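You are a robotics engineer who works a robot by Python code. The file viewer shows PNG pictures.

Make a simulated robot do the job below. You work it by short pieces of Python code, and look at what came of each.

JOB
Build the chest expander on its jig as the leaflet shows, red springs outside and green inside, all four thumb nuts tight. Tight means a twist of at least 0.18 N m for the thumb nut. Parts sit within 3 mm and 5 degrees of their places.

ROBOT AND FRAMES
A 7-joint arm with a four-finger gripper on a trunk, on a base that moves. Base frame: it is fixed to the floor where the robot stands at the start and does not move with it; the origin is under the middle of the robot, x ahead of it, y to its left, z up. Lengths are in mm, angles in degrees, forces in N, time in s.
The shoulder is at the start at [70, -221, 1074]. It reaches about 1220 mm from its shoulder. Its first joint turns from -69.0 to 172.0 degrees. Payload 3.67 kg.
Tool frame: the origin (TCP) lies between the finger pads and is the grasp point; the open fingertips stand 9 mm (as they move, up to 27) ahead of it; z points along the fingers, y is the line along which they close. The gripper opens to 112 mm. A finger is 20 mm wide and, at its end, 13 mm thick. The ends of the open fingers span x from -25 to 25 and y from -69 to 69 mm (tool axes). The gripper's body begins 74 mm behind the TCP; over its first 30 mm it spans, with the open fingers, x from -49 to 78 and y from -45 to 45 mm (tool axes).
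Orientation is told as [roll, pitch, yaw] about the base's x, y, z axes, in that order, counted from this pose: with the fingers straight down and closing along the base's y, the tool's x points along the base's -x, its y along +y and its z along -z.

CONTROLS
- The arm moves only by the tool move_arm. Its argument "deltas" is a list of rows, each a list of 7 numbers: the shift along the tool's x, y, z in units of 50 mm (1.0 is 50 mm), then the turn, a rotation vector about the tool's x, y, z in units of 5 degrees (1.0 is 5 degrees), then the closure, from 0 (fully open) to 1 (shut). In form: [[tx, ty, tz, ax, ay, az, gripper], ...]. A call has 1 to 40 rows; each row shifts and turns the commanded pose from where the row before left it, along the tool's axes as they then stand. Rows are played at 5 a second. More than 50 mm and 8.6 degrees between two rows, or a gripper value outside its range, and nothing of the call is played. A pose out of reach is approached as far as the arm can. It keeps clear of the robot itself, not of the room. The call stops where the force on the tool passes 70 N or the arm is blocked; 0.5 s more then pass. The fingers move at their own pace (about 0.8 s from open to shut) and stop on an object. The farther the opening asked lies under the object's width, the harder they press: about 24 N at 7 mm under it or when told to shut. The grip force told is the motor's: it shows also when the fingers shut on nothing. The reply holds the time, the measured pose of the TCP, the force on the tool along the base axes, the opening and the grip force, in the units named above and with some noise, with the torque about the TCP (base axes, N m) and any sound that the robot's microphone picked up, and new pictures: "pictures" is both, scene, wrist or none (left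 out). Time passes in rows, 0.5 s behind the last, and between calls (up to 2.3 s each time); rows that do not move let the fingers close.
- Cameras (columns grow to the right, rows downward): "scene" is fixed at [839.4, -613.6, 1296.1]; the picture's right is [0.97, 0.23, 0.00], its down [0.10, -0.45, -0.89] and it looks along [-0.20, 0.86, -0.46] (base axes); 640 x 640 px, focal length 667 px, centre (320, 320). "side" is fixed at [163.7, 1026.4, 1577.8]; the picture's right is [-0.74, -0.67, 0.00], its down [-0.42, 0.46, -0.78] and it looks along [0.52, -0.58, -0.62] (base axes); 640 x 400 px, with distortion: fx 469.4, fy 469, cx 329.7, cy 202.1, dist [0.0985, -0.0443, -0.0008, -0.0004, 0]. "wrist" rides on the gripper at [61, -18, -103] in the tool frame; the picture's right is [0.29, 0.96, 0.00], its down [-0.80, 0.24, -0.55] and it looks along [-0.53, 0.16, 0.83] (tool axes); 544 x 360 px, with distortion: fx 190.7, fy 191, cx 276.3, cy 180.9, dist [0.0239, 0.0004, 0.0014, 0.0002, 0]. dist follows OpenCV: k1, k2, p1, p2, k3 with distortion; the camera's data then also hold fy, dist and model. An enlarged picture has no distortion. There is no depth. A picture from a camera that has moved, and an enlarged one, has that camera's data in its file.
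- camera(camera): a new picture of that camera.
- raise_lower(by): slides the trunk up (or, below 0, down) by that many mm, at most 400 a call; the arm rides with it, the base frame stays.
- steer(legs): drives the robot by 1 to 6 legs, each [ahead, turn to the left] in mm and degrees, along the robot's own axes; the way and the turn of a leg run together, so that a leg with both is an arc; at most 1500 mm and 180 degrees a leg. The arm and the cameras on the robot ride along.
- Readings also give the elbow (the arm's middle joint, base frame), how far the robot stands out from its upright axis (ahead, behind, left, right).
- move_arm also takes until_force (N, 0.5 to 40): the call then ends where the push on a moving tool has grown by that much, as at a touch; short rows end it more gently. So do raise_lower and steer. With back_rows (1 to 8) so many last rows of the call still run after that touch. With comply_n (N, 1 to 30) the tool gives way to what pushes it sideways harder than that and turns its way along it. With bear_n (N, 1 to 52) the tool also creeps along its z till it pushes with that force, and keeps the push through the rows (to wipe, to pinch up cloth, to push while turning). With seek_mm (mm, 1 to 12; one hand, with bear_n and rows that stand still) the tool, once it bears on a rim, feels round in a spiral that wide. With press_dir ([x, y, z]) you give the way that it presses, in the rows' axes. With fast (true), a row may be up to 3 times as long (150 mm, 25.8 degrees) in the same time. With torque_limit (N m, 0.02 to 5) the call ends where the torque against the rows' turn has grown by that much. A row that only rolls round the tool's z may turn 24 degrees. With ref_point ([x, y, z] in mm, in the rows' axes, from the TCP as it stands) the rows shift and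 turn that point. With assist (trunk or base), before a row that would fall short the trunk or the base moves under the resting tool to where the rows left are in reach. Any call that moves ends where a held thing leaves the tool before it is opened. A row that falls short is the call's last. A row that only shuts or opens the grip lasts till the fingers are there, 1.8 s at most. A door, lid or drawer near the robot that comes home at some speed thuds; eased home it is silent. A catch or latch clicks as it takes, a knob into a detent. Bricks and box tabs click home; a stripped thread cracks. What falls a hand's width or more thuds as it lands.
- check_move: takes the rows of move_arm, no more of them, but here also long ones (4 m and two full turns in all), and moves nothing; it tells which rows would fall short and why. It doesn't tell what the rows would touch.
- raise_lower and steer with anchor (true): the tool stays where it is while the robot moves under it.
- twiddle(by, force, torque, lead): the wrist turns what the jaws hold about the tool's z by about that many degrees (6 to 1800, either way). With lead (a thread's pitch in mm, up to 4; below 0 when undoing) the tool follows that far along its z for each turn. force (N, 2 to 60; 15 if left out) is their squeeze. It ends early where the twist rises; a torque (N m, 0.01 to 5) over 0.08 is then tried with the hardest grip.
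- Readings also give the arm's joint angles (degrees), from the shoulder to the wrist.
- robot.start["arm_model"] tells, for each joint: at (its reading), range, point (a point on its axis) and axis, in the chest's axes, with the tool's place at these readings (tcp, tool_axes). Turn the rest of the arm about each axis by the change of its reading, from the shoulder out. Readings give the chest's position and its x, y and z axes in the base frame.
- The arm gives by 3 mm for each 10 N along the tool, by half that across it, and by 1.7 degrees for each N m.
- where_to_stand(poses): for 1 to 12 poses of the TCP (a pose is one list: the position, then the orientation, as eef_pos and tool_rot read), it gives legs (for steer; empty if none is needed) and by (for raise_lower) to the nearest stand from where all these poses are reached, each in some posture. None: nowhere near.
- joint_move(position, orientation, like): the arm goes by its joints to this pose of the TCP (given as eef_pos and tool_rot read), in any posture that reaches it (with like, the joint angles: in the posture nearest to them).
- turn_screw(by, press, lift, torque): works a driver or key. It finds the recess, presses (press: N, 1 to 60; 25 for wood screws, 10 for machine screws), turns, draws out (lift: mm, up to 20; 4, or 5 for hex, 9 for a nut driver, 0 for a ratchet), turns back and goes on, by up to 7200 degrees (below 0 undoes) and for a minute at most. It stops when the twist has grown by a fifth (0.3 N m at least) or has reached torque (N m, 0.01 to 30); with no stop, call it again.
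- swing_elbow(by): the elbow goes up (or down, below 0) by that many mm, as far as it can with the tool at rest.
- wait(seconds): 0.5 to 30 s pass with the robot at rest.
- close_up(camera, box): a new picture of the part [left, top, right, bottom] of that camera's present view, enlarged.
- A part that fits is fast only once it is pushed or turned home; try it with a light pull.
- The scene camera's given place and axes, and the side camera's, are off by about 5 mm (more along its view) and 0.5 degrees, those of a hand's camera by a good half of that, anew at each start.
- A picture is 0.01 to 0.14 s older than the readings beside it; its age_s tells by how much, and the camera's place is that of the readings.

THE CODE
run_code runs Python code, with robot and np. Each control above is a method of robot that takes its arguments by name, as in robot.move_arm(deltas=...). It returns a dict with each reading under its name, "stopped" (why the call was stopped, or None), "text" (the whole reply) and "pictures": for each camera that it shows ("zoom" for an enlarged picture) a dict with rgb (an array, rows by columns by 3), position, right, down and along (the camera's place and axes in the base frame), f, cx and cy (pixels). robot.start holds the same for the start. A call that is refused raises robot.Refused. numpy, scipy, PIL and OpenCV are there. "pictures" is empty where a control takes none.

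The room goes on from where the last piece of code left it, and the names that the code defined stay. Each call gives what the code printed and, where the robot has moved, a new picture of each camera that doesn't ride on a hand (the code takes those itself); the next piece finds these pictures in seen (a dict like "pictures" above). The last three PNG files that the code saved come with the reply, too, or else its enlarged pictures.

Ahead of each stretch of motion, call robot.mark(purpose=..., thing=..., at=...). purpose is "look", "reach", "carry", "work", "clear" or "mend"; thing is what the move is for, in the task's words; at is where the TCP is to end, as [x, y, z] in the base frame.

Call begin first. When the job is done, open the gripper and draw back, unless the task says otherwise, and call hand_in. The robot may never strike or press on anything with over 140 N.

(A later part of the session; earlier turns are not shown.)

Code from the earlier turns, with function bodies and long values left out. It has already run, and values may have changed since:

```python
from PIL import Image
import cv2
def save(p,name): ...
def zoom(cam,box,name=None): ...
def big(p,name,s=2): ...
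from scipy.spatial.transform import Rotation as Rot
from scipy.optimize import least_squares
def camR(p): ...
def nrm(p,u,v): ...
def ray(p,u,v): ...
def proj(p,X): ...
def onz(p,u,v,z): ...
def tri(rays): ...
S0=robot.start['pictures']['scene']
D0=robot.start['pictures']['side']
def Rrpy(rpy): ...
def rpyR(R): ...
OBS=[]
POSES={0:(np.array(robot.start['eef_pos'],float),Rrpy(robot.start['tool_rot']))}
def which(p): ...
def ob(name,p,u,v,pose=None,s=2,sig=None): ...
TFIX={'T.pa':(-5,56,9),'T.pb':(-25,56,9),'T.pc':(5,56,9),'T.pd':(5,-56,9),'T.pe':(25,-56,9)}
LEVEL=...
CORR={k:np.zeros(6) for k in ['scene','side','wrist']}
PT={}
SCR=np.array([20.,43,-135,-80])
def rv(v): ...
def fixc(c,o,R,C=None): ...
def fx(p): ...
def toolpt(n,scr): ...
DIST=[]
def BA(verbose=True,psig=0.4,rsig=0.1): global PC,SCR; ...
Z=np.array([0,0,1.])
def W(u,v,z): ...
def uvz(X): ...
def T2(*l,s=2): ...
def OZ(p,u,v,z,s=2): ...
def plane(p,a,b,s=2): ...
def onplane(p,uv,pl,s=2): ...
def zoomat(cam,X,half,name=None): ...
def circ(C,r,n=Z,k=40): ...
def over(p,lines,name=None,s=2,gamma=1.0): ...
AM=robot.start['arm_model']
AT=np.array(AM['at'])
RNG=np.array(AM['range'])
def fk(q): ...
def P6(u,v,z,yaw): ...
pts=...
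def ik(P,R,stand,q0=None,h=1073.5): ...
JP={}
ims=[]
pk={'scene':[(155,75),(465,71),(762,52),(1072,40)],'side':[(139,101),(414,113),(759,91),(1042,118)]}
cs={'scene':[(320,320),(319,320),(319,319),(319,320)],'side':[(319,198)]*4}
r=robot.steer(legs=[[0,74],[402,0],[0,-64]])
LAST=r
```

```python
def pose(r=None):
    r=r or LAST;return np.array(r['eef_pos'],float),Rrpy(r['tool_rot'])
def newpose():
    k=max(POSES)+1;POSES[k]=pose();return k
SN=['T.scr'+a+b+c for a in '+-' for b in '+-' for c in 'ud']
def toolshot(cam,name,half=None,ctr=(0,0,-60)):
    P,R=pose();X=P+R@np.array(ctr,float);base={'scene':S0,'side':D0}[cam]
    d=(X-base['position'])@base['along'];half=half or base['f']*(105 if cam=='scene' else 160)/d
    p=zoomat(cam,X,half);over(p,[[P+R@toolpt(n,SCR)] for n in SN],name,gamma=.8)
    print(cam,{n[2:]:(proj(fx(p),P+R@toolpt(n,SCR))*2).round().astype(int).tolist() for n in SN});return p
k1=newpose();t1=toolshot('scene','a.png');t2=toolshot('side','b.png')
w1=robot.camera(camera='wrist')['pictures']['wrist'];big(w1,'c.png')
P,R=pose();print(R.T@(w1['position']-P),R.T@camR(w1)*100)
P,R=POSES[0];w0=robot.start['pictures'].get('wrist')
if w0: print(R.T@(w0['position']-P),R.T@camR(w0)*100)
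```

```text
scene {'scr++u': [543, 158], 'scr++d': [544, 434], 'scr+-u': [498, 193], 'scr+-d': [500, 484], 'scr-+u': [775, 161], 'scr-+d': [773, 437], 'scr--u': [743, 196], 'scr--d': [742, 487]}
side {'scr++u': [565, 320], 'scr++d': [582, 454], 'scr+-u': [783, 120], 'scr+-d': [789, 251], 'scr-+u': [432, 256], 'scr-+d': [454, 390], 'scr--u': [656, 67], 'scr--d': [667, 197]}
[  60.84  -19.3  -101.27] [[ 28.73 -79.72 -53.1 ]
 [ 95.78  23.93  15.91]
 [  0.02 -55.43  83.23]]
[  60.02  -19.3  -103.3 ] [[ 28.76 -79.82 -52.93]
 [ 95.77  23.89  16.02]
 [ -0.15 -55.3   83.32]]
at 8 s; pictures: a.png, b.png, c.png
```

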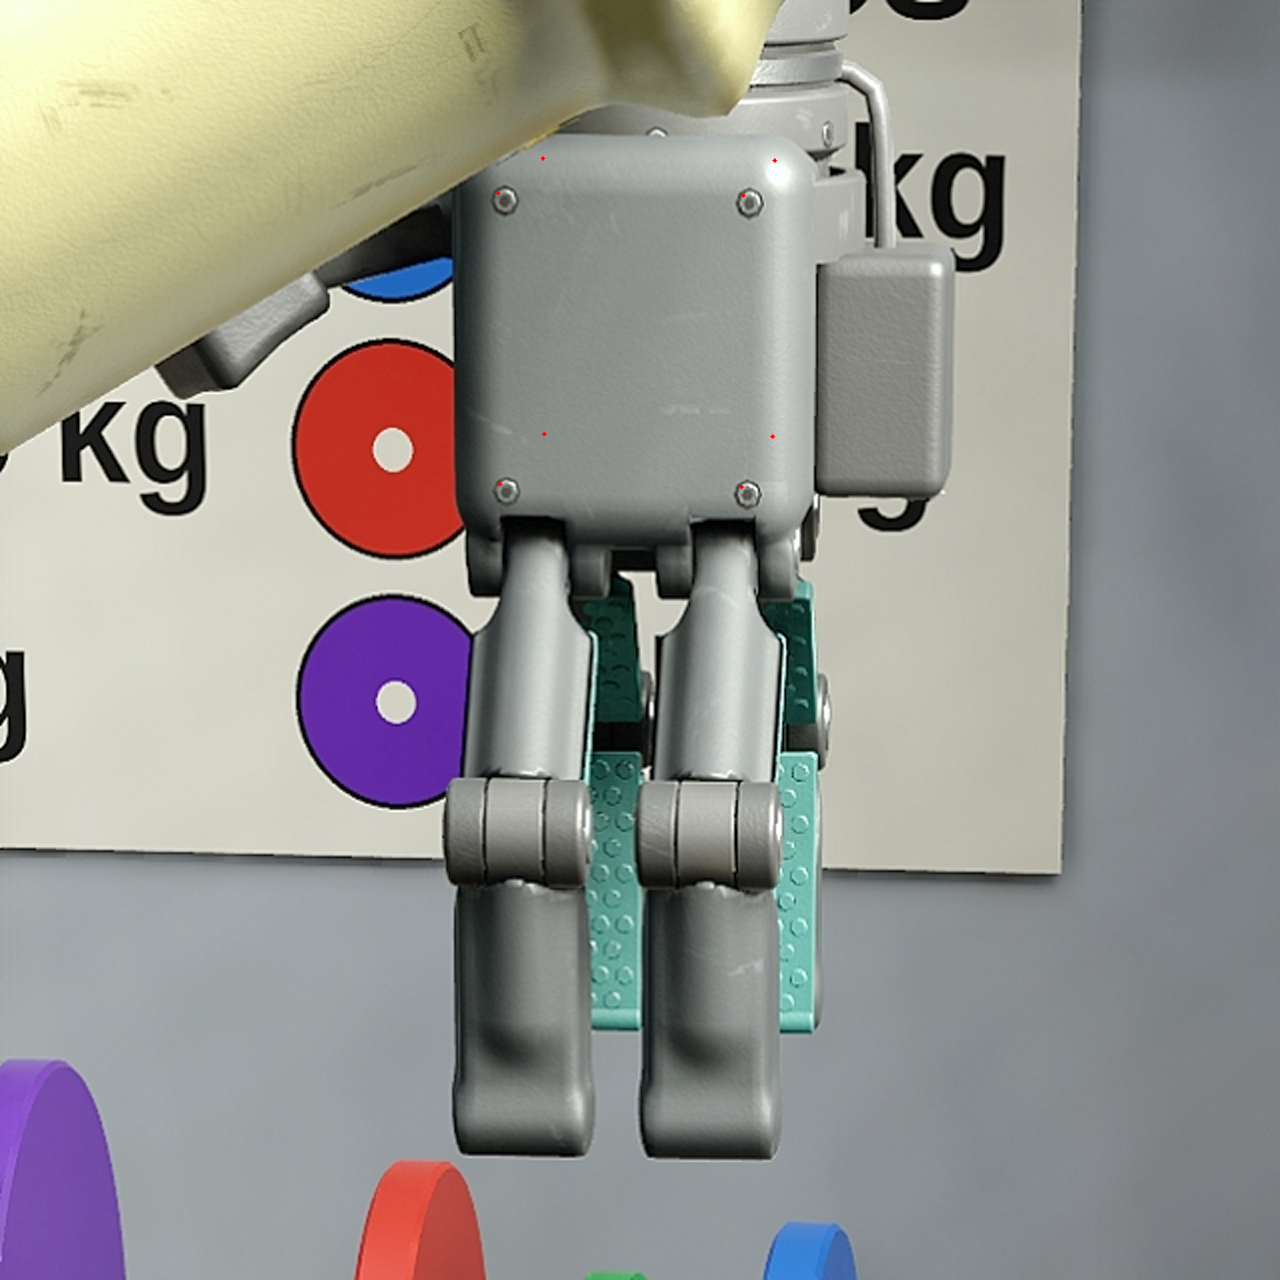

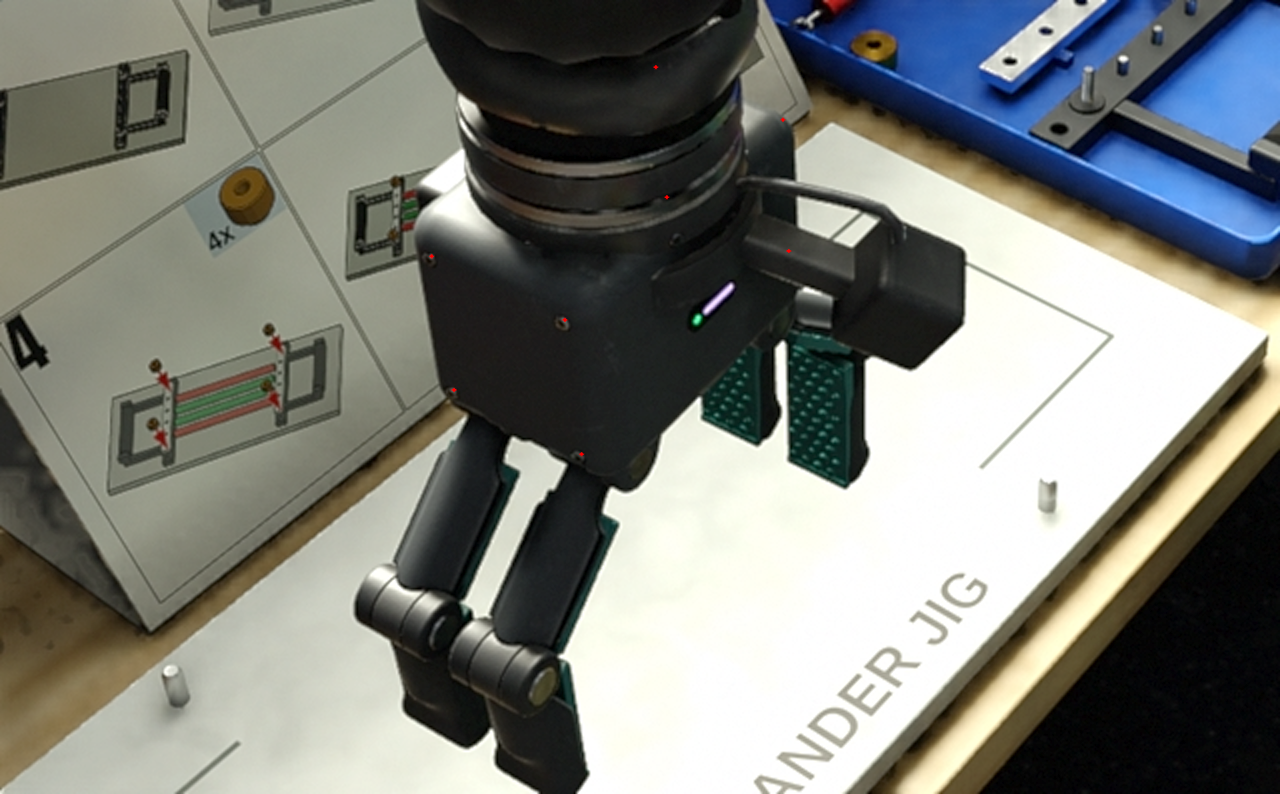

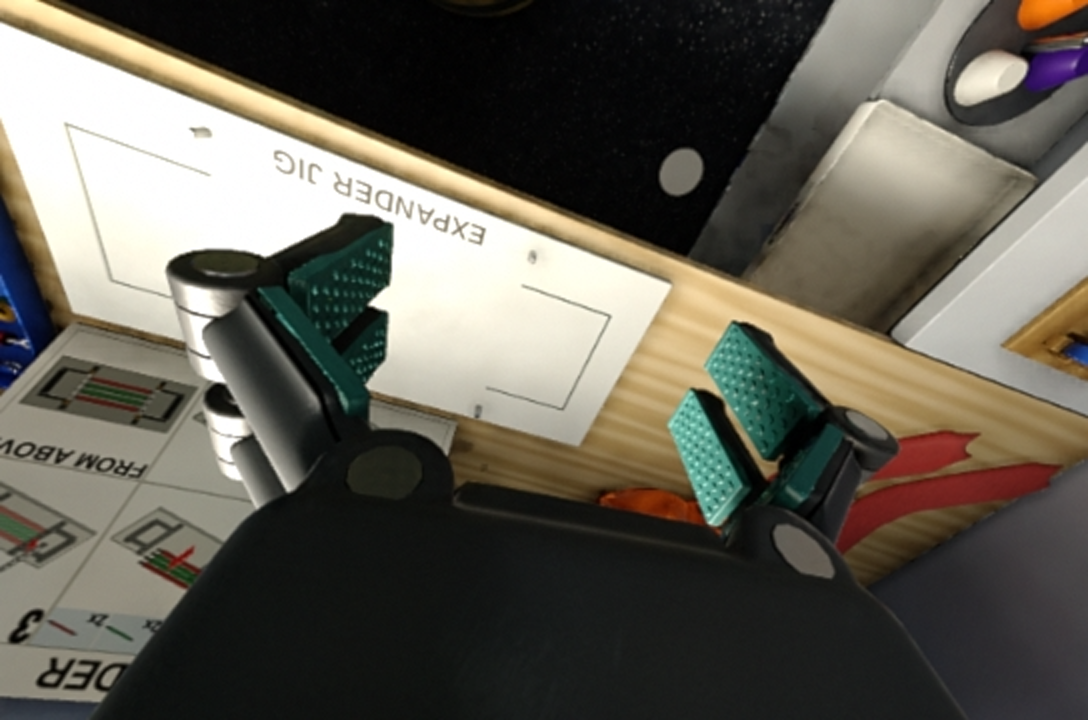

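```python
def scr(p,k,d):
    for n,uv in d.items(): ob('T.scr'+n,p,*uv,pose=k)
scr(t1,k1,{'+-u':(505,200),'--u':(749,202),'+-d':(507,491),'--d':(748,494)});scr(t2,k1,{'-+u':(429,259),'++u':(562,323),'-+d':(451,393),'++d':(578,457)})
MON=[]
def montage(items,name,mm=15,cols=4,sz=320,gamma=.8,mark=True):
    """items: (label,cam,X[,lines]); each panel spans +-mm round X"""
    global MON;MON=[];tiles=[];wb=None
    for it in items:
        lab,cam,X=it[:3];lines=it[3] if len(it)>3 else []
        base={'scene':S0,'side':D0}.get(cam) or robot.camera(camera='wrist')['pictures']['wrist']
        d=(X-base['position'])@base['along'];H,Wd=base['rgb'].shape[:2]
        half=max(base['f']*mm/d*Wd/H*1.05,Wd/14)
        p=zoomat(cam,X,half);c=proj(fx(p),X);k=(sz/2)/(p['f']*mm/d)
        M=np.array([[k,0,sz/2-k*c[0]+0.5*k-0.5],[0,k,sz/2-k*c[1]+0.5*k-0.5]])
        q=dict(p);q['rgb']=cv2.warpAffine(p['rgb'],M,(sz,sz),flags=cv2.INTER_CUBIC);q['f']=p['f']*k;q['cx']=(p['cx']-c[0])*k+sz/2;q['cy']=(p['cy']-c[1])*k+sz/2;q['k']=k;q['lab']=lab
        if 'fy' in q: q['fy']=p['fy']*k
        im=over(q,([[X]] if mark else [])+lines,s=1,gamma=gamma);cv2.putText(im,f'{len(MON)} {lab} {cam}',(3,13),0,.45,(255,255,0),1);tiles.append(im);MON.append(q)
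    while len(tiles)%cols: tiles.append(np.zeros((sz,sz,3),np.uint8))
    Image.fromarray(np.vstack([np.hstack(tiles[i:i+cols]) for i in range(0,len(tiles),cols)])).save(name)
    m=list(MON)
    def pick(x,y): return (m[int(y//sz)*cols+int(x//sz)],x%sz,y%sz)
    return pick
def obm(pick,k,pts):
    for x,y in pts:
        q,u,v=pick(x,y);ob(q['lab'],q,u,v,pose=k if (which(q)=='wrist' or q['lab'].startswith('T.')) else None,s=1,sig=max(q['k'],2))
pk=montage([(n,'wrist',PT[n]) for n in ['oRN out','oRF out','oLF out','oLN in','pinLN top','pinLF top','pinRN top','oRN in']],'a.png')
```

```text
at 8 s; pictures: a.png
```

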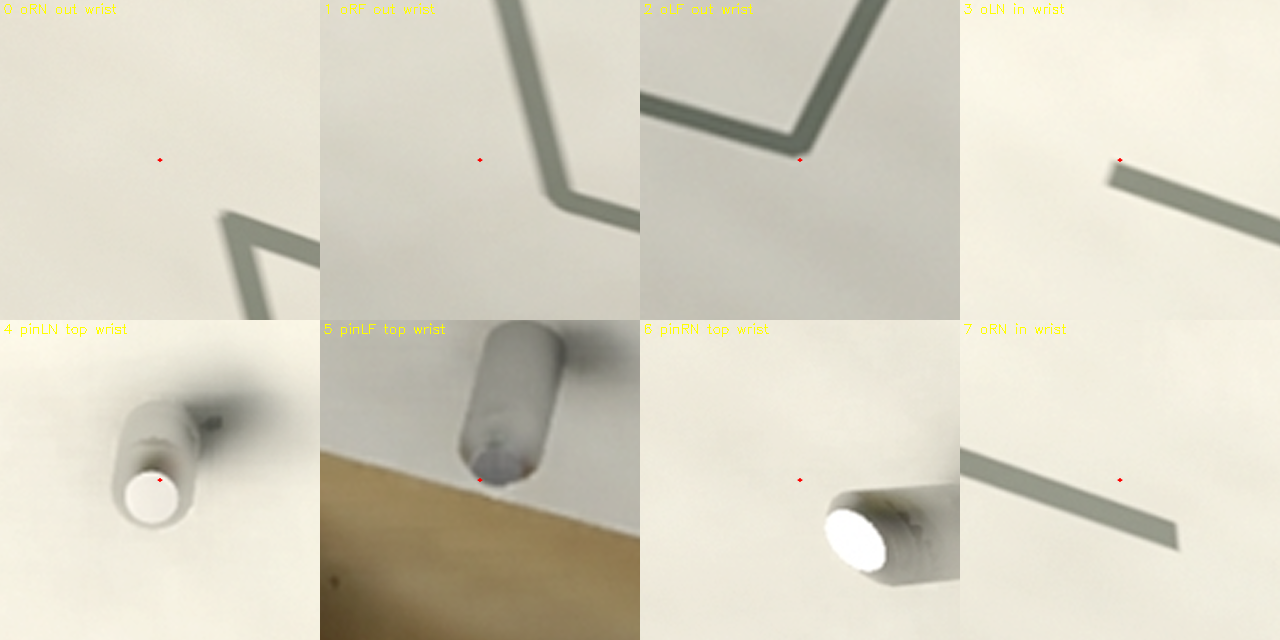

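```python
MNT_P=np.array([61,-18.3,-103.]);_m=np.array([[28.75,-79.75,-53.05],[95.77,23.9,15.97],[-0.05,-55.4,83.25]]);_u,_s,_v=np.linalg.svd(_m);MNT_R=_u@_v
def wristfix(p):
    if which(p)=='wrist' and 'raw' not in p:
        P,R=pose();p['raw']=(p['position'].copy(),camR(p));Rw=R@MNT_R;p.update(position=P+R@MNT_P,right=Rw[:,0],down=Rw[:,1],along=Rw[:,2])
    return p
def zoom(cam,box,name=None):
    r=robot.close_up(camera=cam,box=[float(b) for b in box]); p=wristfix(r['pictures']['zoom'])
    if name: save(p,name)
    return p
def wpic(): return wristfix(robot.camera(camera='wrist')['pictures']['wrist'])
for q in MON: wristfix(q)
obm(pk,k1,[(234,227),(561,199),(797,143),(1113,172),(152,497),(496,465),(856,540),(1178,537)])
BA(psig=0.6,rsig=0.07)
for n in ['H1.h1','H1.h2','G1.b','B1.5']: print(n,uvz(PT[n]))
from scipy.interpolate import PchipInterpolator
def clo(gap): return float(np.clip(1-gap/112.,0,1))
CMD=[pose()[0].copy(),Rrpy([0,0,9.39])];GRIP=0.0
def mkrows(seq,start):
    rows=[];P,R=start
    for Pn,Rn,g in seq:
        rows.append([*(R.T@(Pn-P)/50),*(np.degrees(Rot.from_matrix(R.T@Rn).as_rotvec())/5),float(g)]);P,R=Pn,Rn
    return [[float(a) for a in r] for r in rows]
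def curve(pts,rad=40):
    pts=[np.array(p,float) for p in pts];out=[pts[0]]
    for i in range(1,len(pts)-1):
        a,b,c=pts[i-1:i+2];la,lc=np.linalg.norm(a-b),np.linalg.norm(c-b)
        ra=min(rad,la*(.6 if i==1 else .5));rc=min(rad,lc*(.6 if i==len(pts)-2 else .5))
        s,e=b+(a-b)/la*ra,b+(c-b)/lc*rc
        out+=[(1-t)**2*s+2*t*(1-t)*b+t*t*e for t in np.linspace(0,1,15)]
    out.append(pts[-1]);out=np.array(out);s=np.r_[0,np.cumsum(np.linalg.norm(np.diff(out,axis=0),axis=1)+1e-9)]
    return out,s
def plan(pts,Rn=None,g=None,step=40,turn=8,rot_mm=(0,0),g_at=0,rad=60,start=None,acc=14,rvec=None,g0=None):
    """flowing path through pts; the turn is spread between rot_mm[0] after the start and rot_mm[1] before the end"""
    P,R=start or CMD;Rn=R if Rn is None else Rn;g0=GRIP if g0 is None else g0;g=g0 if g is None else g
    c,s=curve([P]+list(pts),rad);Lg=s[-1]
    w=np.degrees(Rot.from_matrix(Rn@R.T).as_rotvec()) if rvec is None else np.array(rvec,float);ang=np.linalg.norm(w)
    ss=np.linspace(0,Lg,801);a,b=rot_mm[0],Lg-rot_mm[1];fr=np.clip((ss-a)/(b-a),0,1);mid=(ss[1:]+ss[:-1])/2
    v=np.minimum(step,np.sqrt(2*acc*np.minimum(mid,Lg-mid)+(acc/2)**2))
    dt=np.maximum(np.diff(ss)/v,np.diff(fr)*ang/turn);t=np.r_[0,np.cumsum(dt)];n=max(1,int(np.ceil(t[-1]-1e-6)))
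    seq=[]
    for ti in np.linspace(0,t[-1],n+1)[1:]:
        si=np.interp(ti,t,ss);seq.append((np.array([np.interp(si,s,c[:,k]) for k in range(3)]),rv(w*np.interp(si,ss,fr))@R,g if si>=g_at else g0))
    return seq
LOG=[]
def show(r):
    P,R=pose(r);print('t',r['t'],'stop',r['stopped'],'uvz',uvz(P),'rot',r['tool_rot'],'| cmd',uvz(CMD[0]),rpyR(CMD[1]),'| F',uvz(r['ft_force']),'M',uvz(r['moment']),'gap',r['finger_gap'],'gf',r['grasp_force'],'q',np.round(r['joint angles']),'elb',np.round(r['elbow']))
    known=('t:','eef_pos','tool_rot','ft_force:','moment','finger_gap','grasp_force','joint angles','elbow','trunk travel','robot x','stands out','chest')
    for l in r['text'].split('\n'):
        if not l.startswith(known): print('  >',l)
def run(seq,**kw):
    global LAST,CMD,GRIP
    for i in range(0,len(seq),40):
        part=seq[i:i+40];r=robot.move_arm(deltas=mkrows(part,CMD),**kw);LAST=r;CMD=[part[-1][0].copy(),part[-1][1].copy()];GRIP=part[-1][2];show(r);LOG.append((CMD,pose(r),r['stopped']))
        if r['stopped']: CMD=list(pose(r));break
    return r
def chk(seq): print(len(seq),'rows:',robot.check_move(deltas=mkrows(seq[:40],CMD))['text'])
def YAW(y): return Rrpy([0,0,y])
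def yawof(a,b): d=PT[b]-PT[a];return np.degrees(np.arctan2(d[1],d[0]))
h1c=(PT['H1.h1']+PT['H1.h2'])/2;print(uvz(h1c),yawof('H1.h1','H1.h2'))
tgt=W(uvz(h1c)[0],uvz(h1c)[1]+8,875)
seq=plan([tgt+60*Z,tgt],YAW(yawof('H1.h1','H1.h2')-180),clo(34),rot_mm=(0,30));chk(seq)
```

```text
{'scene': array([ 2.2 , -2.72,  5.19, -0.08,  0.01, -0.28]), 'side': array([-1.53,  0.91,  4.22, -0.34, -0.17, -0.1 ]), 'wrist': array([-0.14, -1.27, -7.29, -0.08, -0.04,  0.26])} [  19.02   41.18 -129.28  -87.21] rms 0.2876293988054036
{0: array([-0.07, -0.13,  0.44, -0.01,  0.  , -0.  ]), 1: array([ 0.01,  0.04, -0.44,  0.01, -0.01, -0.01])}
[]
pinLN top [564.51 755.73 832.62] sd [0.67 0.81 0.85]
pinRF top [797.48 495.25 832.61] sd [0.92 0.83 0.85]
N4 [ 954.99 -109.6   819.58] sd [1.63 1.72 0.9 ]
H2.h1 [ 783.72 -164.08  816.28] sd [1.42 1.72 0.88]
H1.h1 [765.71   8.78 816.28]
H1.h2 [765.06 217.21 816.28]
G1.b [790.51  80.61 811.36]
B1.5 [815.27 156.39 817.36]
[765.38 113.   816.28] 95.17873565753004
19 rows: every row is in reach
at 8 s; pictures: scene, side
```

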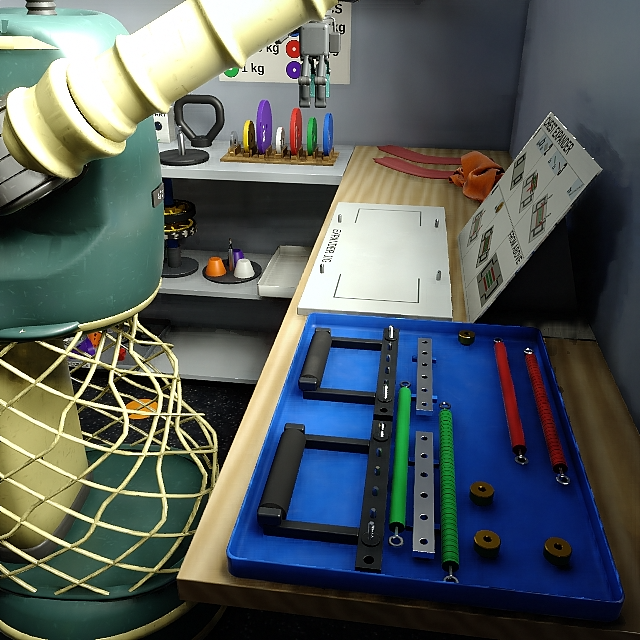

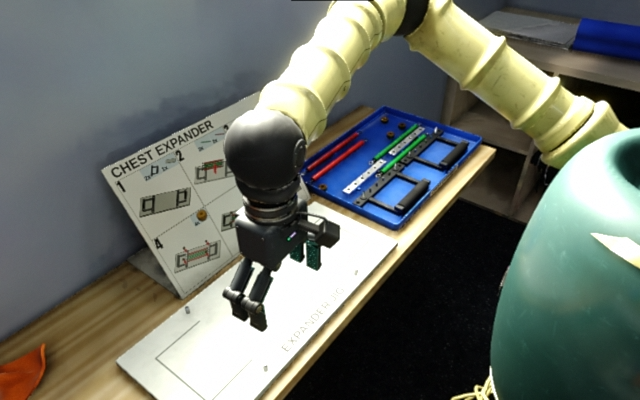

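```python
def mark(p,t,at): robot.mark(purpose=p,thing=t,at=[round(float(a),1) for a in at])
mark('reach','first handle',tgt)
run(seq)
k2=newpose();t1=toolshot('scene','a.png');t2=toolshot('side','b.png',half=60);w=wpic();big(w,'c.png');P,R=pose();print(R.T@(w['raw'][0]-P))
```

```text
t 12.8 stop None uvz [765.95 117.49 874.7 ] rot [0.2, 0.1, -84.7] | cmd [765.38 121.   875.  ] [  0.     0.   -84.82] | F [ 0.58 -1.36  0.3 ] M [0.02 0.02 0.  ] gap 34.5 gf 0.0 q [118.  64.  60. 125.  97.  80. -29.] elb [ 528. -234. 1179.]
  > joints allow a turn about the tool's z of: [200.0, -140.0]
scene {'scr++u': [927, 210], 'scr++d': [907, 455], 'scr+-u': [410, 185], 'scr+-d': [402, 428], 'scr-+u': [928, 295], 'scr-+d': [907, 548], 'scr--u': [391, 269], 'scr--d': [383, 518]}
side {'scr++u': [469, 119], 'scr++d': [460, 276], 'scr+-u': [775, 229], 'scr+-d': [759, 389], 'scr-+u': [558, 56], 'scr-+d': [547, 211], 'scr--u': [861, 161], 'scr--d': [843, 319]}
[  62.38  -18.38 -102.86]
at 13 s; pictures: scene, side, a.png, b.png, c.png
```

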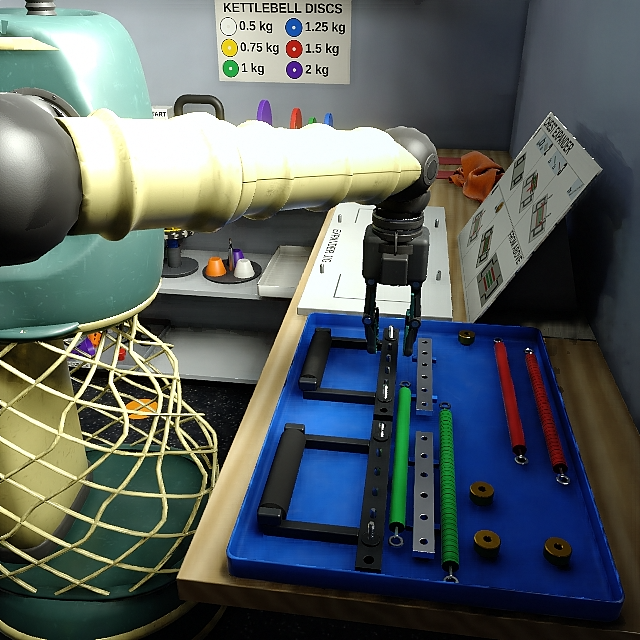

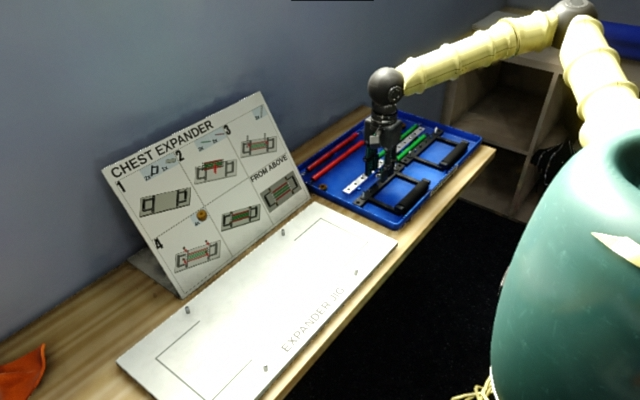

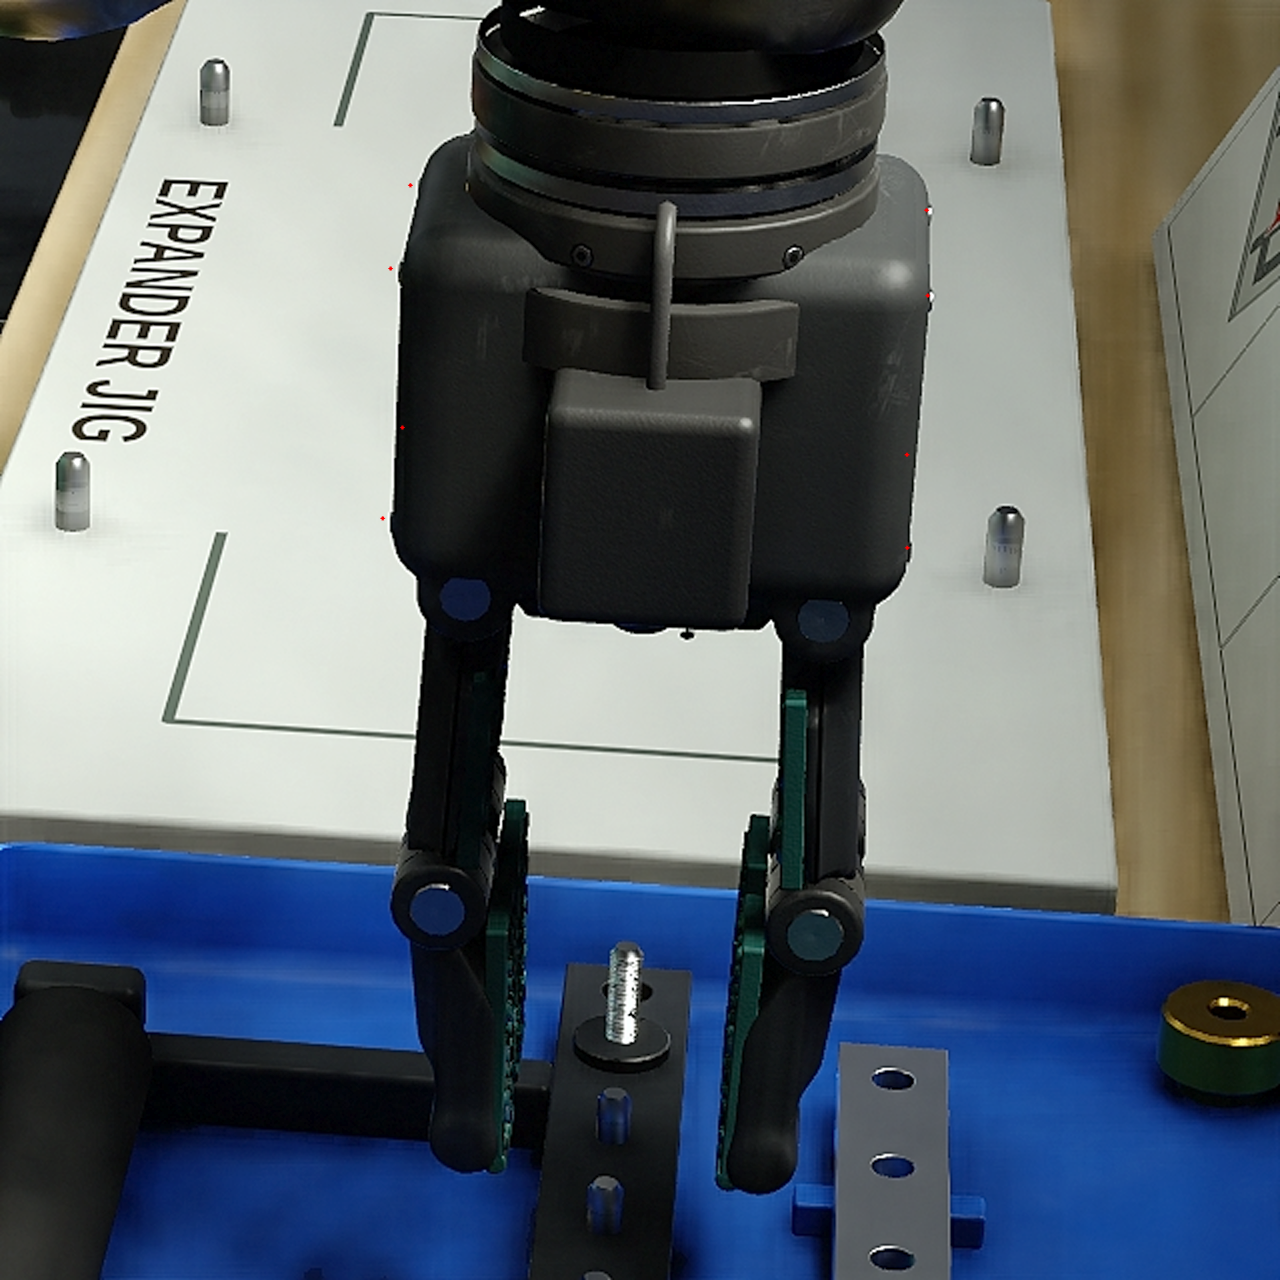

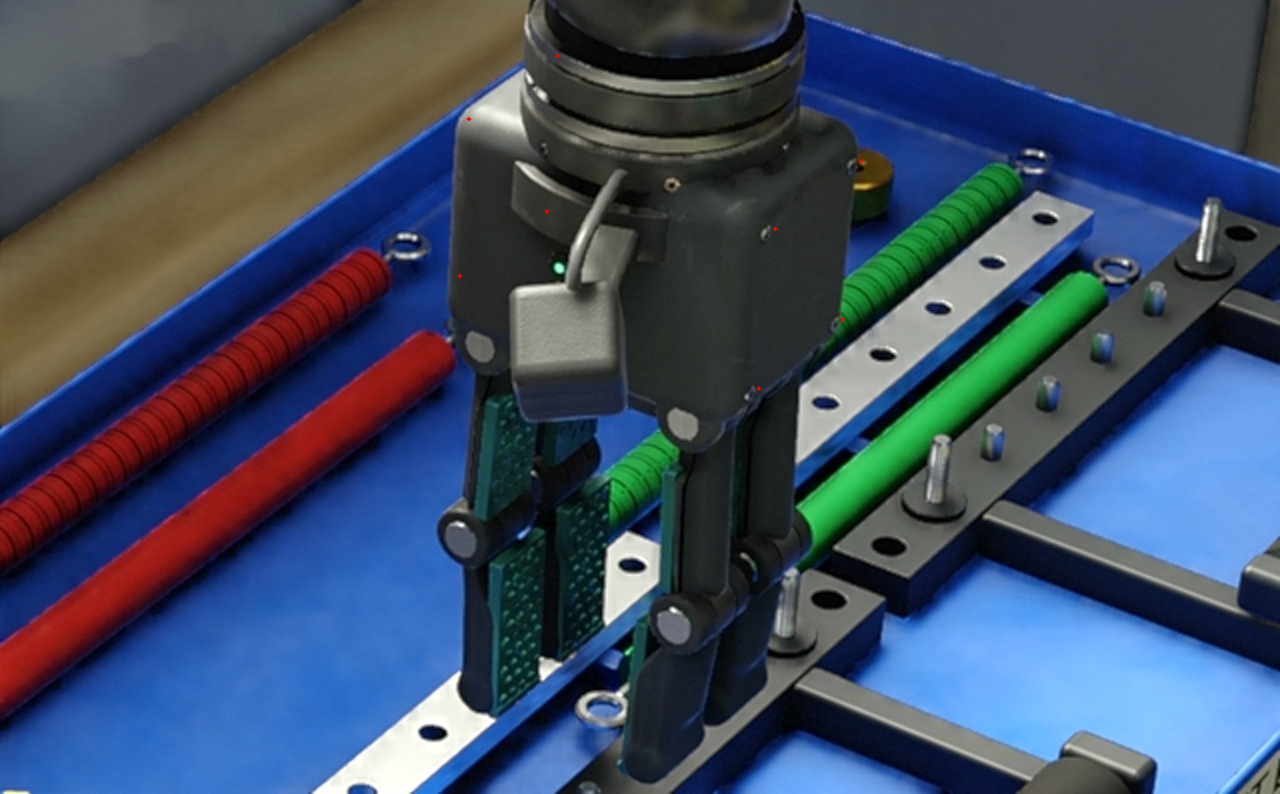

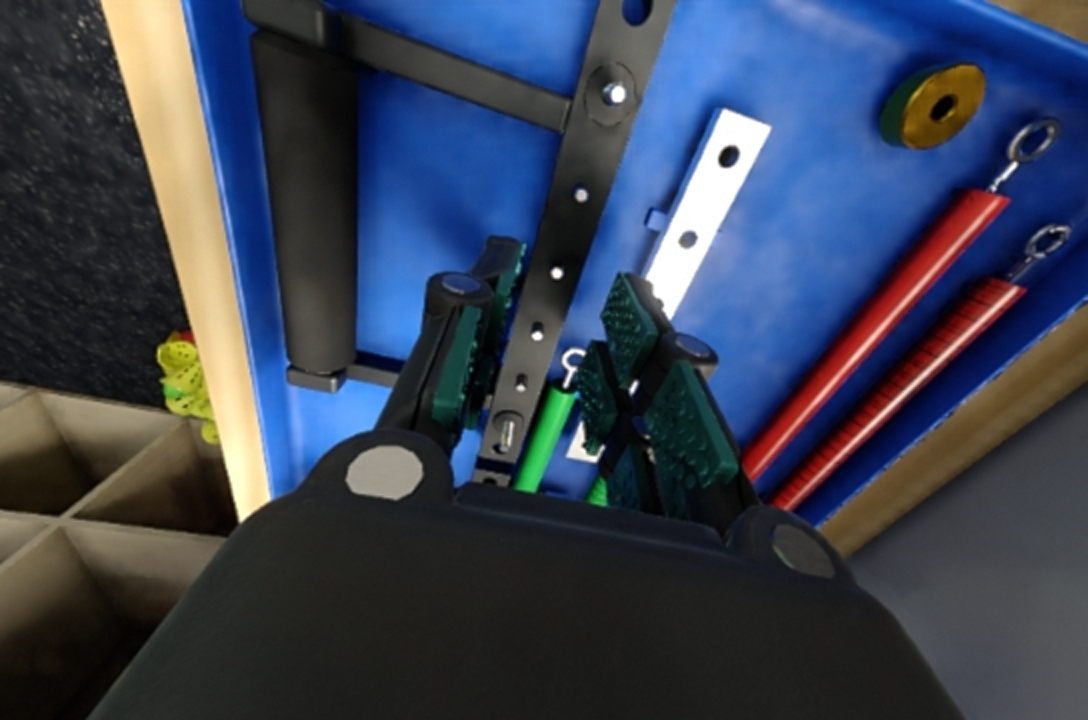

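```python
def rawpose():
    w=robot.camera(camera='wrist')['pictures']['wrist'];R=camR(w)@MNT_R.T;return np.array(w['position'])-R@MNT_P,R
for i in range(2):
    P,R=rawpose();print(uvz(P),rpyR(R))
P,R=pose()
def TL(*x): P,R=pose();return P+R@np.array(x,float)
it=[('T.piv--','scene',TL(-26,-28,-80)),('T.piv-+','scene',TL(-26,28,-80)),('kn--','scene',TL(-26,-30,-22)),('kn-+','scene',TL(-26,30,-22)),
('T.piv+-','side',TL(26,-28,-80)),('T.piv++','side',TL(26,28,-80)),('kn+-','side',TL(26,-30,-22)),('kn++','side',TL(26,30,-22)),
('T.scr+-u','side',TL(*toolpt('T.scr+-u',SCR))),('T.scr+-d','side',TL(*toolpt('T.scr+-d',SCR))),('T.scr--u','side',TL(*toolpt('T.scr--u',SCR))),('T.scr--d','side',TL(*toolpt('T.scr--d',SCR))),
('tip--','scene',TL(-25,-17.2,27)),('tip-+','scene',TL(-25,17.2,27)),('tip++','side',TL(25,17.2,27)),('tip+-','side',TL(25,-17.2,27))]
pa=montage(it,'a.png',gamma=.6)
pb=montage([(n,'wrist',PT[n]) for n in ['H1.s2','H1.p4','H1.p3','H1.p2','H1.p1','H1.s1','B1.6','B1.5','N1','R2.b']]+[('T.piv+-','wrist',TL(26,-28,-80)),('T.piv++','wrist',TL(26,28,-80))],'b.png',mm=12)
```

```text
[765.51 118.76 874.56] [  0.06   0.06 -84.8 ]
[765.51 118.76 874.56] [  0.06   0.06 -84.8 ]
at 13 s; pictures: a.png, b.png
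```

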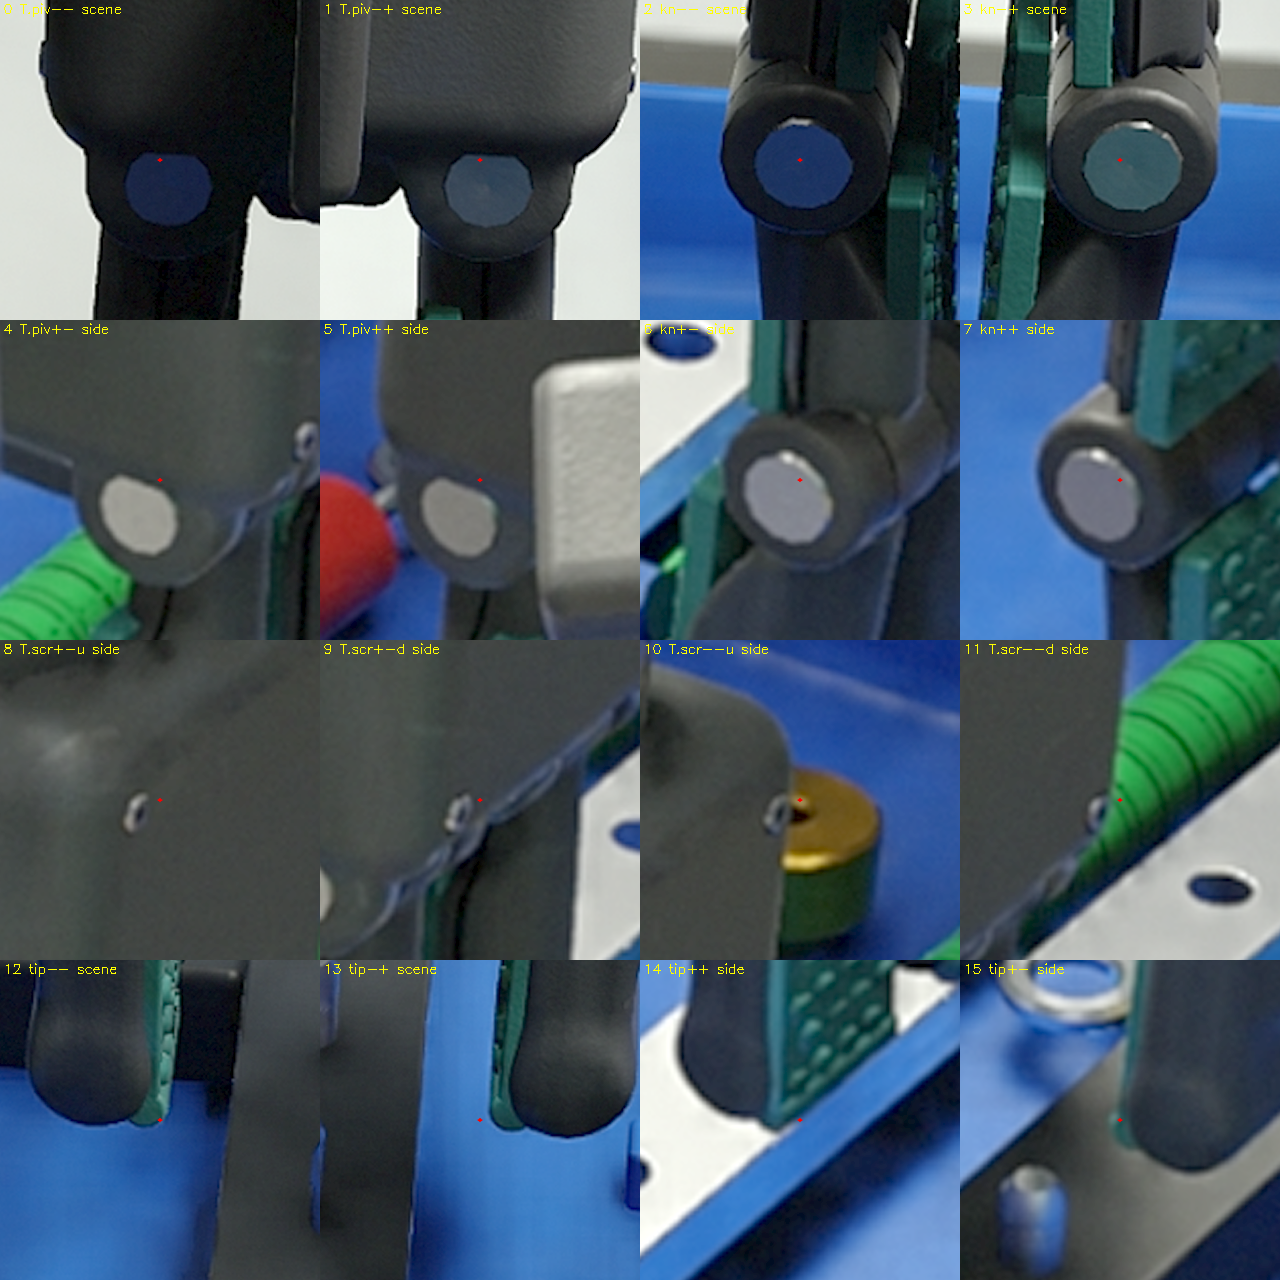

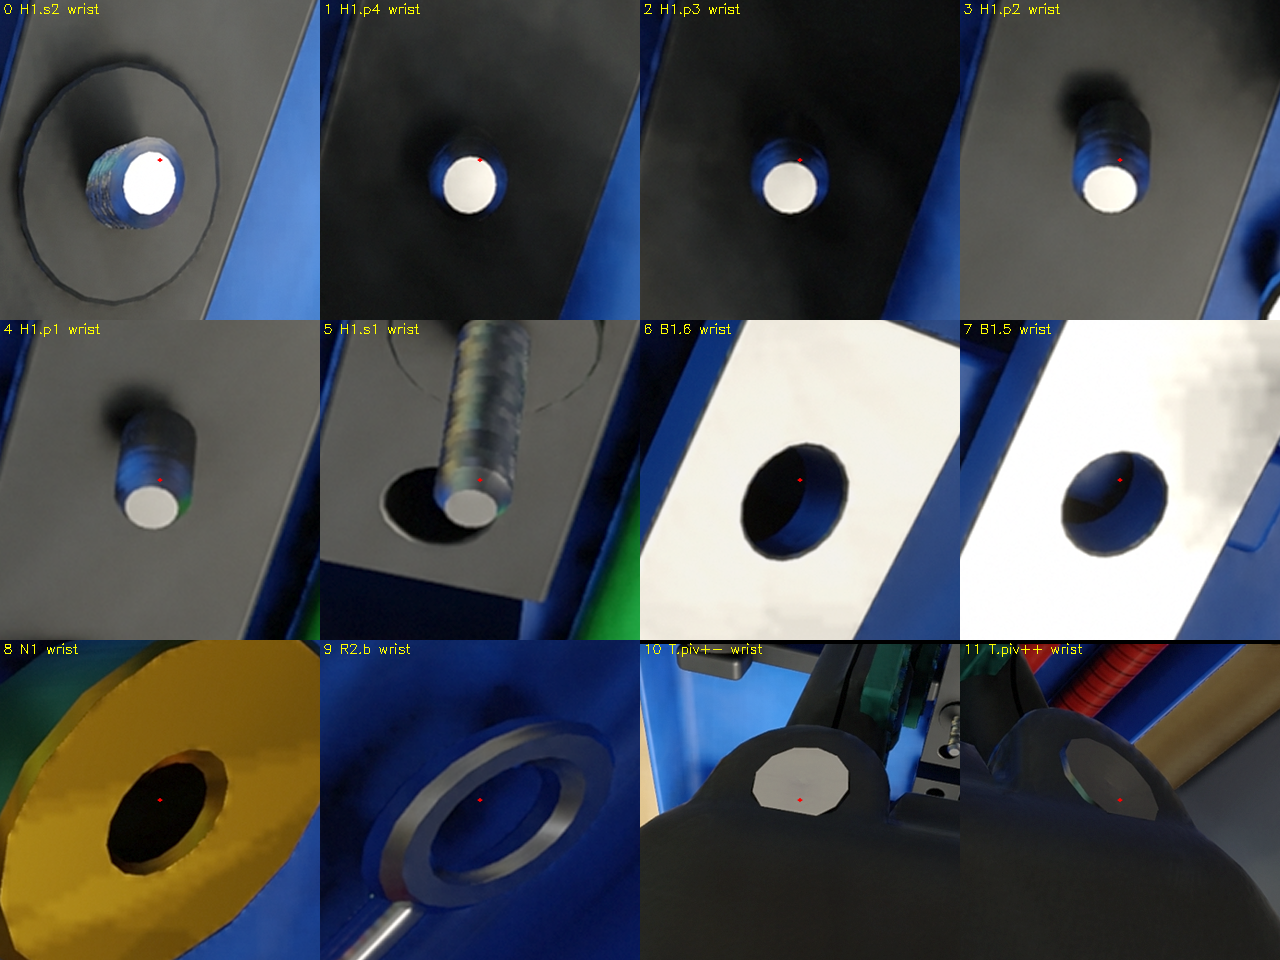

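```python
SCR=np.r_[SCR[:4],26,28,-78]
def toolpt(n,s):
    if n in TFIX: return np.array(TFIX[n],float)
    a,b=(1 if n[5]=='+' else -1),(1 if n[6]=='+' else -1)
    if n.startswith('T.piv'): return np.array([s[4]*a,s[5]*b,s[6]])
    return np.array([s[0]*a,s[1]*b,s[2] if n[7]=='u' else s[3]])
from scipy.sparse import lil_matrix
KNOWN=[]
def BA(verbose=True,psig=0.8,rsig=0.1):
    global SCR,PC
    names=sorted({o['name'] for o in OBS if not o['name'].startswith('T.')})
    for n in names:
        if n not in PT:
            rs=[]
            for o in OBS:
                if o['name']==n:
                    oo,R=fixc(o['cam'],o['o'],o['R']);d=R@np.array([*o['n'],1]);rs.append((oo,d/np.linalg.norm(d)))
            PT[n]=tri(rs)[0]
    pids=sorted({o['pose'] for o in OBS if o['pose'] is not None});B=25
    ix={n:B+6*len(pids)+3*i for i,n in enumerate(names)};px={k:B+6*i for i,k in enumerate(pids)}
    x0=np.concatenate([CORR['scene'],CORR['side'],CORR['wrist'],SCR,np.zeros(6*len(pids))]+[PT[n] for n in names])
    def f(x):
        C={'scene':x[:6],'side':x[6:12],'wrist':x[12:18]};CR={k:rv(v[3:]) for k,v in C.items()};PR={k:rv(x[i+3:i+6]) for k,i in px.items()};res=[]
        for o in OBS:
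            oo=o['o']+o['R']@C[o['cam']][:3];R=o['R']@CR[o['cam']]
            if o['name'].startswith('T.'):
                P,Rt=POSES[o['pose']];X=P+Rt@toolpt(o['name'],x[18:B])
                if o['cam']!='wrist': X=P+x[px[o['pose']]:px[o['pose']]+3]+PR[o['pose']]@(X-P)
            else:
                X=x[ix[o['name']]:ix[o['name']]+3]
                if o['cam']=='wrist':
                    P=POSES[o['pose']][0];oo=P+x[px[o['pose']]:px[o['pose']]+3]+PR[o['pose']]@(oo-P);R=PR[o['pose']]@R
            c=R.T@(X-oo);res+=list((c[:2]/c[2]-o['n'])/o['sig'])
        for k,s in (('scene',1),('side',1),('wrist',.6)): res+=list(C[k]/(s*np.array([4,4,8,.4,.4,.4])))
        for k,i in px.items(): res+=list(x[i:i+6]/np.array([psig]*3+[rsig]*3))
        for g in LEVEL:
            z=np.array([x[ix[n]+2] for n in g if n in ix]);res+=list((z-z.mean())/0.05)
        for g in DIST:
            z=np.array([np.linalg.norm(x[ix[a]:ix[a]+3]-x[ix[b]:ix[b]+3]) for a,b in g]);res+=list((z-z.mean())/0.05)
        for a,b,d in KNOWN: res.append((np.linalg.norm(x[ix[a]:ix[a]+3]-x[ix[b]:ix[b]+3])-d)/0.1)
        return np.array(res)
    s=least_squares(f,x0,loss='soft_l1',f_scale=2,x_scale='jac',ftol=1e-5);x=s.x
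    CORR.update(scene=x[:6],side=x[6:12],wrist=x[12:18]);SCR=x[18:B];PC={k:x[i:i+6] for k,i in px.items()}
    for n in names: PT[n]=x[ix[n]:ix[n]+3].copy()
    r=f(x)[:2*len(OBS)].reshape(-1,2)
    if verbose:
        print(CORR,SCR,'rms',np.sqrt((r**2).mean()));print({k:np.r_[uvz(v[:3]),v[3:]] for k,v in PC.items()})
        print([(o['name'],o['cam'],o['pose'],e.round(1).tolist()) for o,e in zip(OBS,r) if np.abs(e).max()>1.5])
        print([round(float(np.linalg.norm(PT[g[0][0]]-PT[g[0][1]])),2) for g in DIST])
obm(pa,k2,[(168,186),(488,187),(139,513),(459,516),(137,813),(459,812),(776,816),(1098,815)])
obm(pb,k2,[(149,182),(470,184),(790,187),(1110,189),(152,507),(470,508),(795,502),(1115,504),(168,812),(506,815),(801,784),(1111,779)])
BA()
def true(k): P,R=POSES[k];return P+PC[k][:3],rv(PC[k][3:])@R
def intool(q,u,v,k=None,axis=0,val=0,PR=None,s=1):
    P,R=PR or (POSES[k] if which(q)=='wrist' else true(k));o,d=ray(fx(q),u/s,v/s);o=R.T@(o-P);d=R.T@d;return o+d*(val-o[axis])/d[axis]
for lab,xy,x in [('kn',(804,166),-26.5),('kn',(1133,168),-26.5),('kn',(787,499),26.5),('kn',(1098,496),26.5),('tip',(147,1127),-24),('tip',(510,1131),-24),('pad',(491,1110),-24),('back',(30,1070),-21),('back',(634,1070),-21),('end',(560,1137),-22)]: print(lab,intool(*pa(*xy),k2,0,x))
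print(uvz(true(k2)[0]),rpyR(true(k2)[1]))
for n in ['H1.h1','H1.h2','G1.b','B1.5']: print(n,uvz(PT[n]))
```

```text
{'scene': array([ 0.69, -2.79,  4.58, -0.08,  0.07, -0.26]), 'side': array([-1.41,  0.5 ,  4.62, -0.32, -0.14, -0.03]), 'wrist': array([ 0.38, -1.47, -6.85, -0.09, -0.29,  0.31])} [  19.     40.83 -129.23  -87.18   26.23   28.09  -77.92] rms 0.3152262945684332
{0: array([-0.46, -0.49,  0.75, -0.  , -0.01, -0.03]), 1: array([ 0.14, -0.25, -0.06,  0.08, -0.01,  0.05]), 2: array([ 0.23,  0.66, -0.71, -0.02,  0.12, -0.06])}
[]
[208.4, 160.24, 280.46]
kn [-26.5  -30.33 -21.96]
kn [-26.5   30.59 -21.95]
kn [ 26.5  -30.7  -22.19]
kn [ 26.5   30.26 -22.29]
tip [-24.   -19.04  28.19]
tip [-24.    19.49  28.21]
pad [-24.    17.6   26.09]
back [-21.   -30.35  24.7 ]
back [-21.    30.57  22.41]
end [-22.    24.18  29.63]
[766.19 118.15 873.99] [  0.08   0.09 -84.76]
H1.h1 [765.21   7.81 816.83]
H1.h2 [764.8  216.21 816.83]
G1.b [790.09  79.62 811.92]
B1.5 [814.97 155.27 817.94]
at 13 s; pictures: none, as the robot has not moved
```

```python
def hold(g,n=1): return [(CMD[0].copy(),CMD[1].copy(),g)]*n
def then(seq,g,n=1): return seq+[(seq[-1][0],seq[-1][1],g)]*n
CMD=list(true(k2))
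h1c=(PT['H1.h1']+PT['H1.h2'])/2;y1=yawof('H1.h1','H1.h2')-180
tgt=W(uvz(h1c)[0],uvz(h1c)[1]+7,832.8)
mark('reach','first handle',tgt)
run(then(plan([tgt],YAW(y1),step=16,acc=7),1.0))
print(uvz(rawpose()[0]),rpyR(rawpose()[1]))
k3=newpose();t1=toolshot('scene','a.png',ctr=(0,0,-30));big(wpic(),'c.png')
```

```text
t 14.5 stop None uvz [764.51 120.43 832.4 ] rot [0.1, 0.0, -84.7] | cmd [765.01 119.01 832.8 ] [  0.     0.   -84.89] | F [-0.47  0.34  0.1 ] M [ 0.1  -0.01  0.01] gap 24.1 gf 23.6 q [115.  64.  58. 125.  94.  76. -28.] elb [ 539. -228. 1166.]
  > joints allow a turn about the tool's z of: [200.0, -140.0]
[764.88 120.81 833.37] [ -0.1   -0.   -84.73]
scene {'scr++u': [938, 46], 'scr++d': [919, 289], 'scr+-u': [420, 17], 'scr+-d': [411, 258], 'scr-+u': [939, 142], 'scr-+d': [918, 392], 'scr--u': [400, 111], 'scr--d': [391, 359]}
at 15 s; pictures: scene, side, a.png, c.png
```

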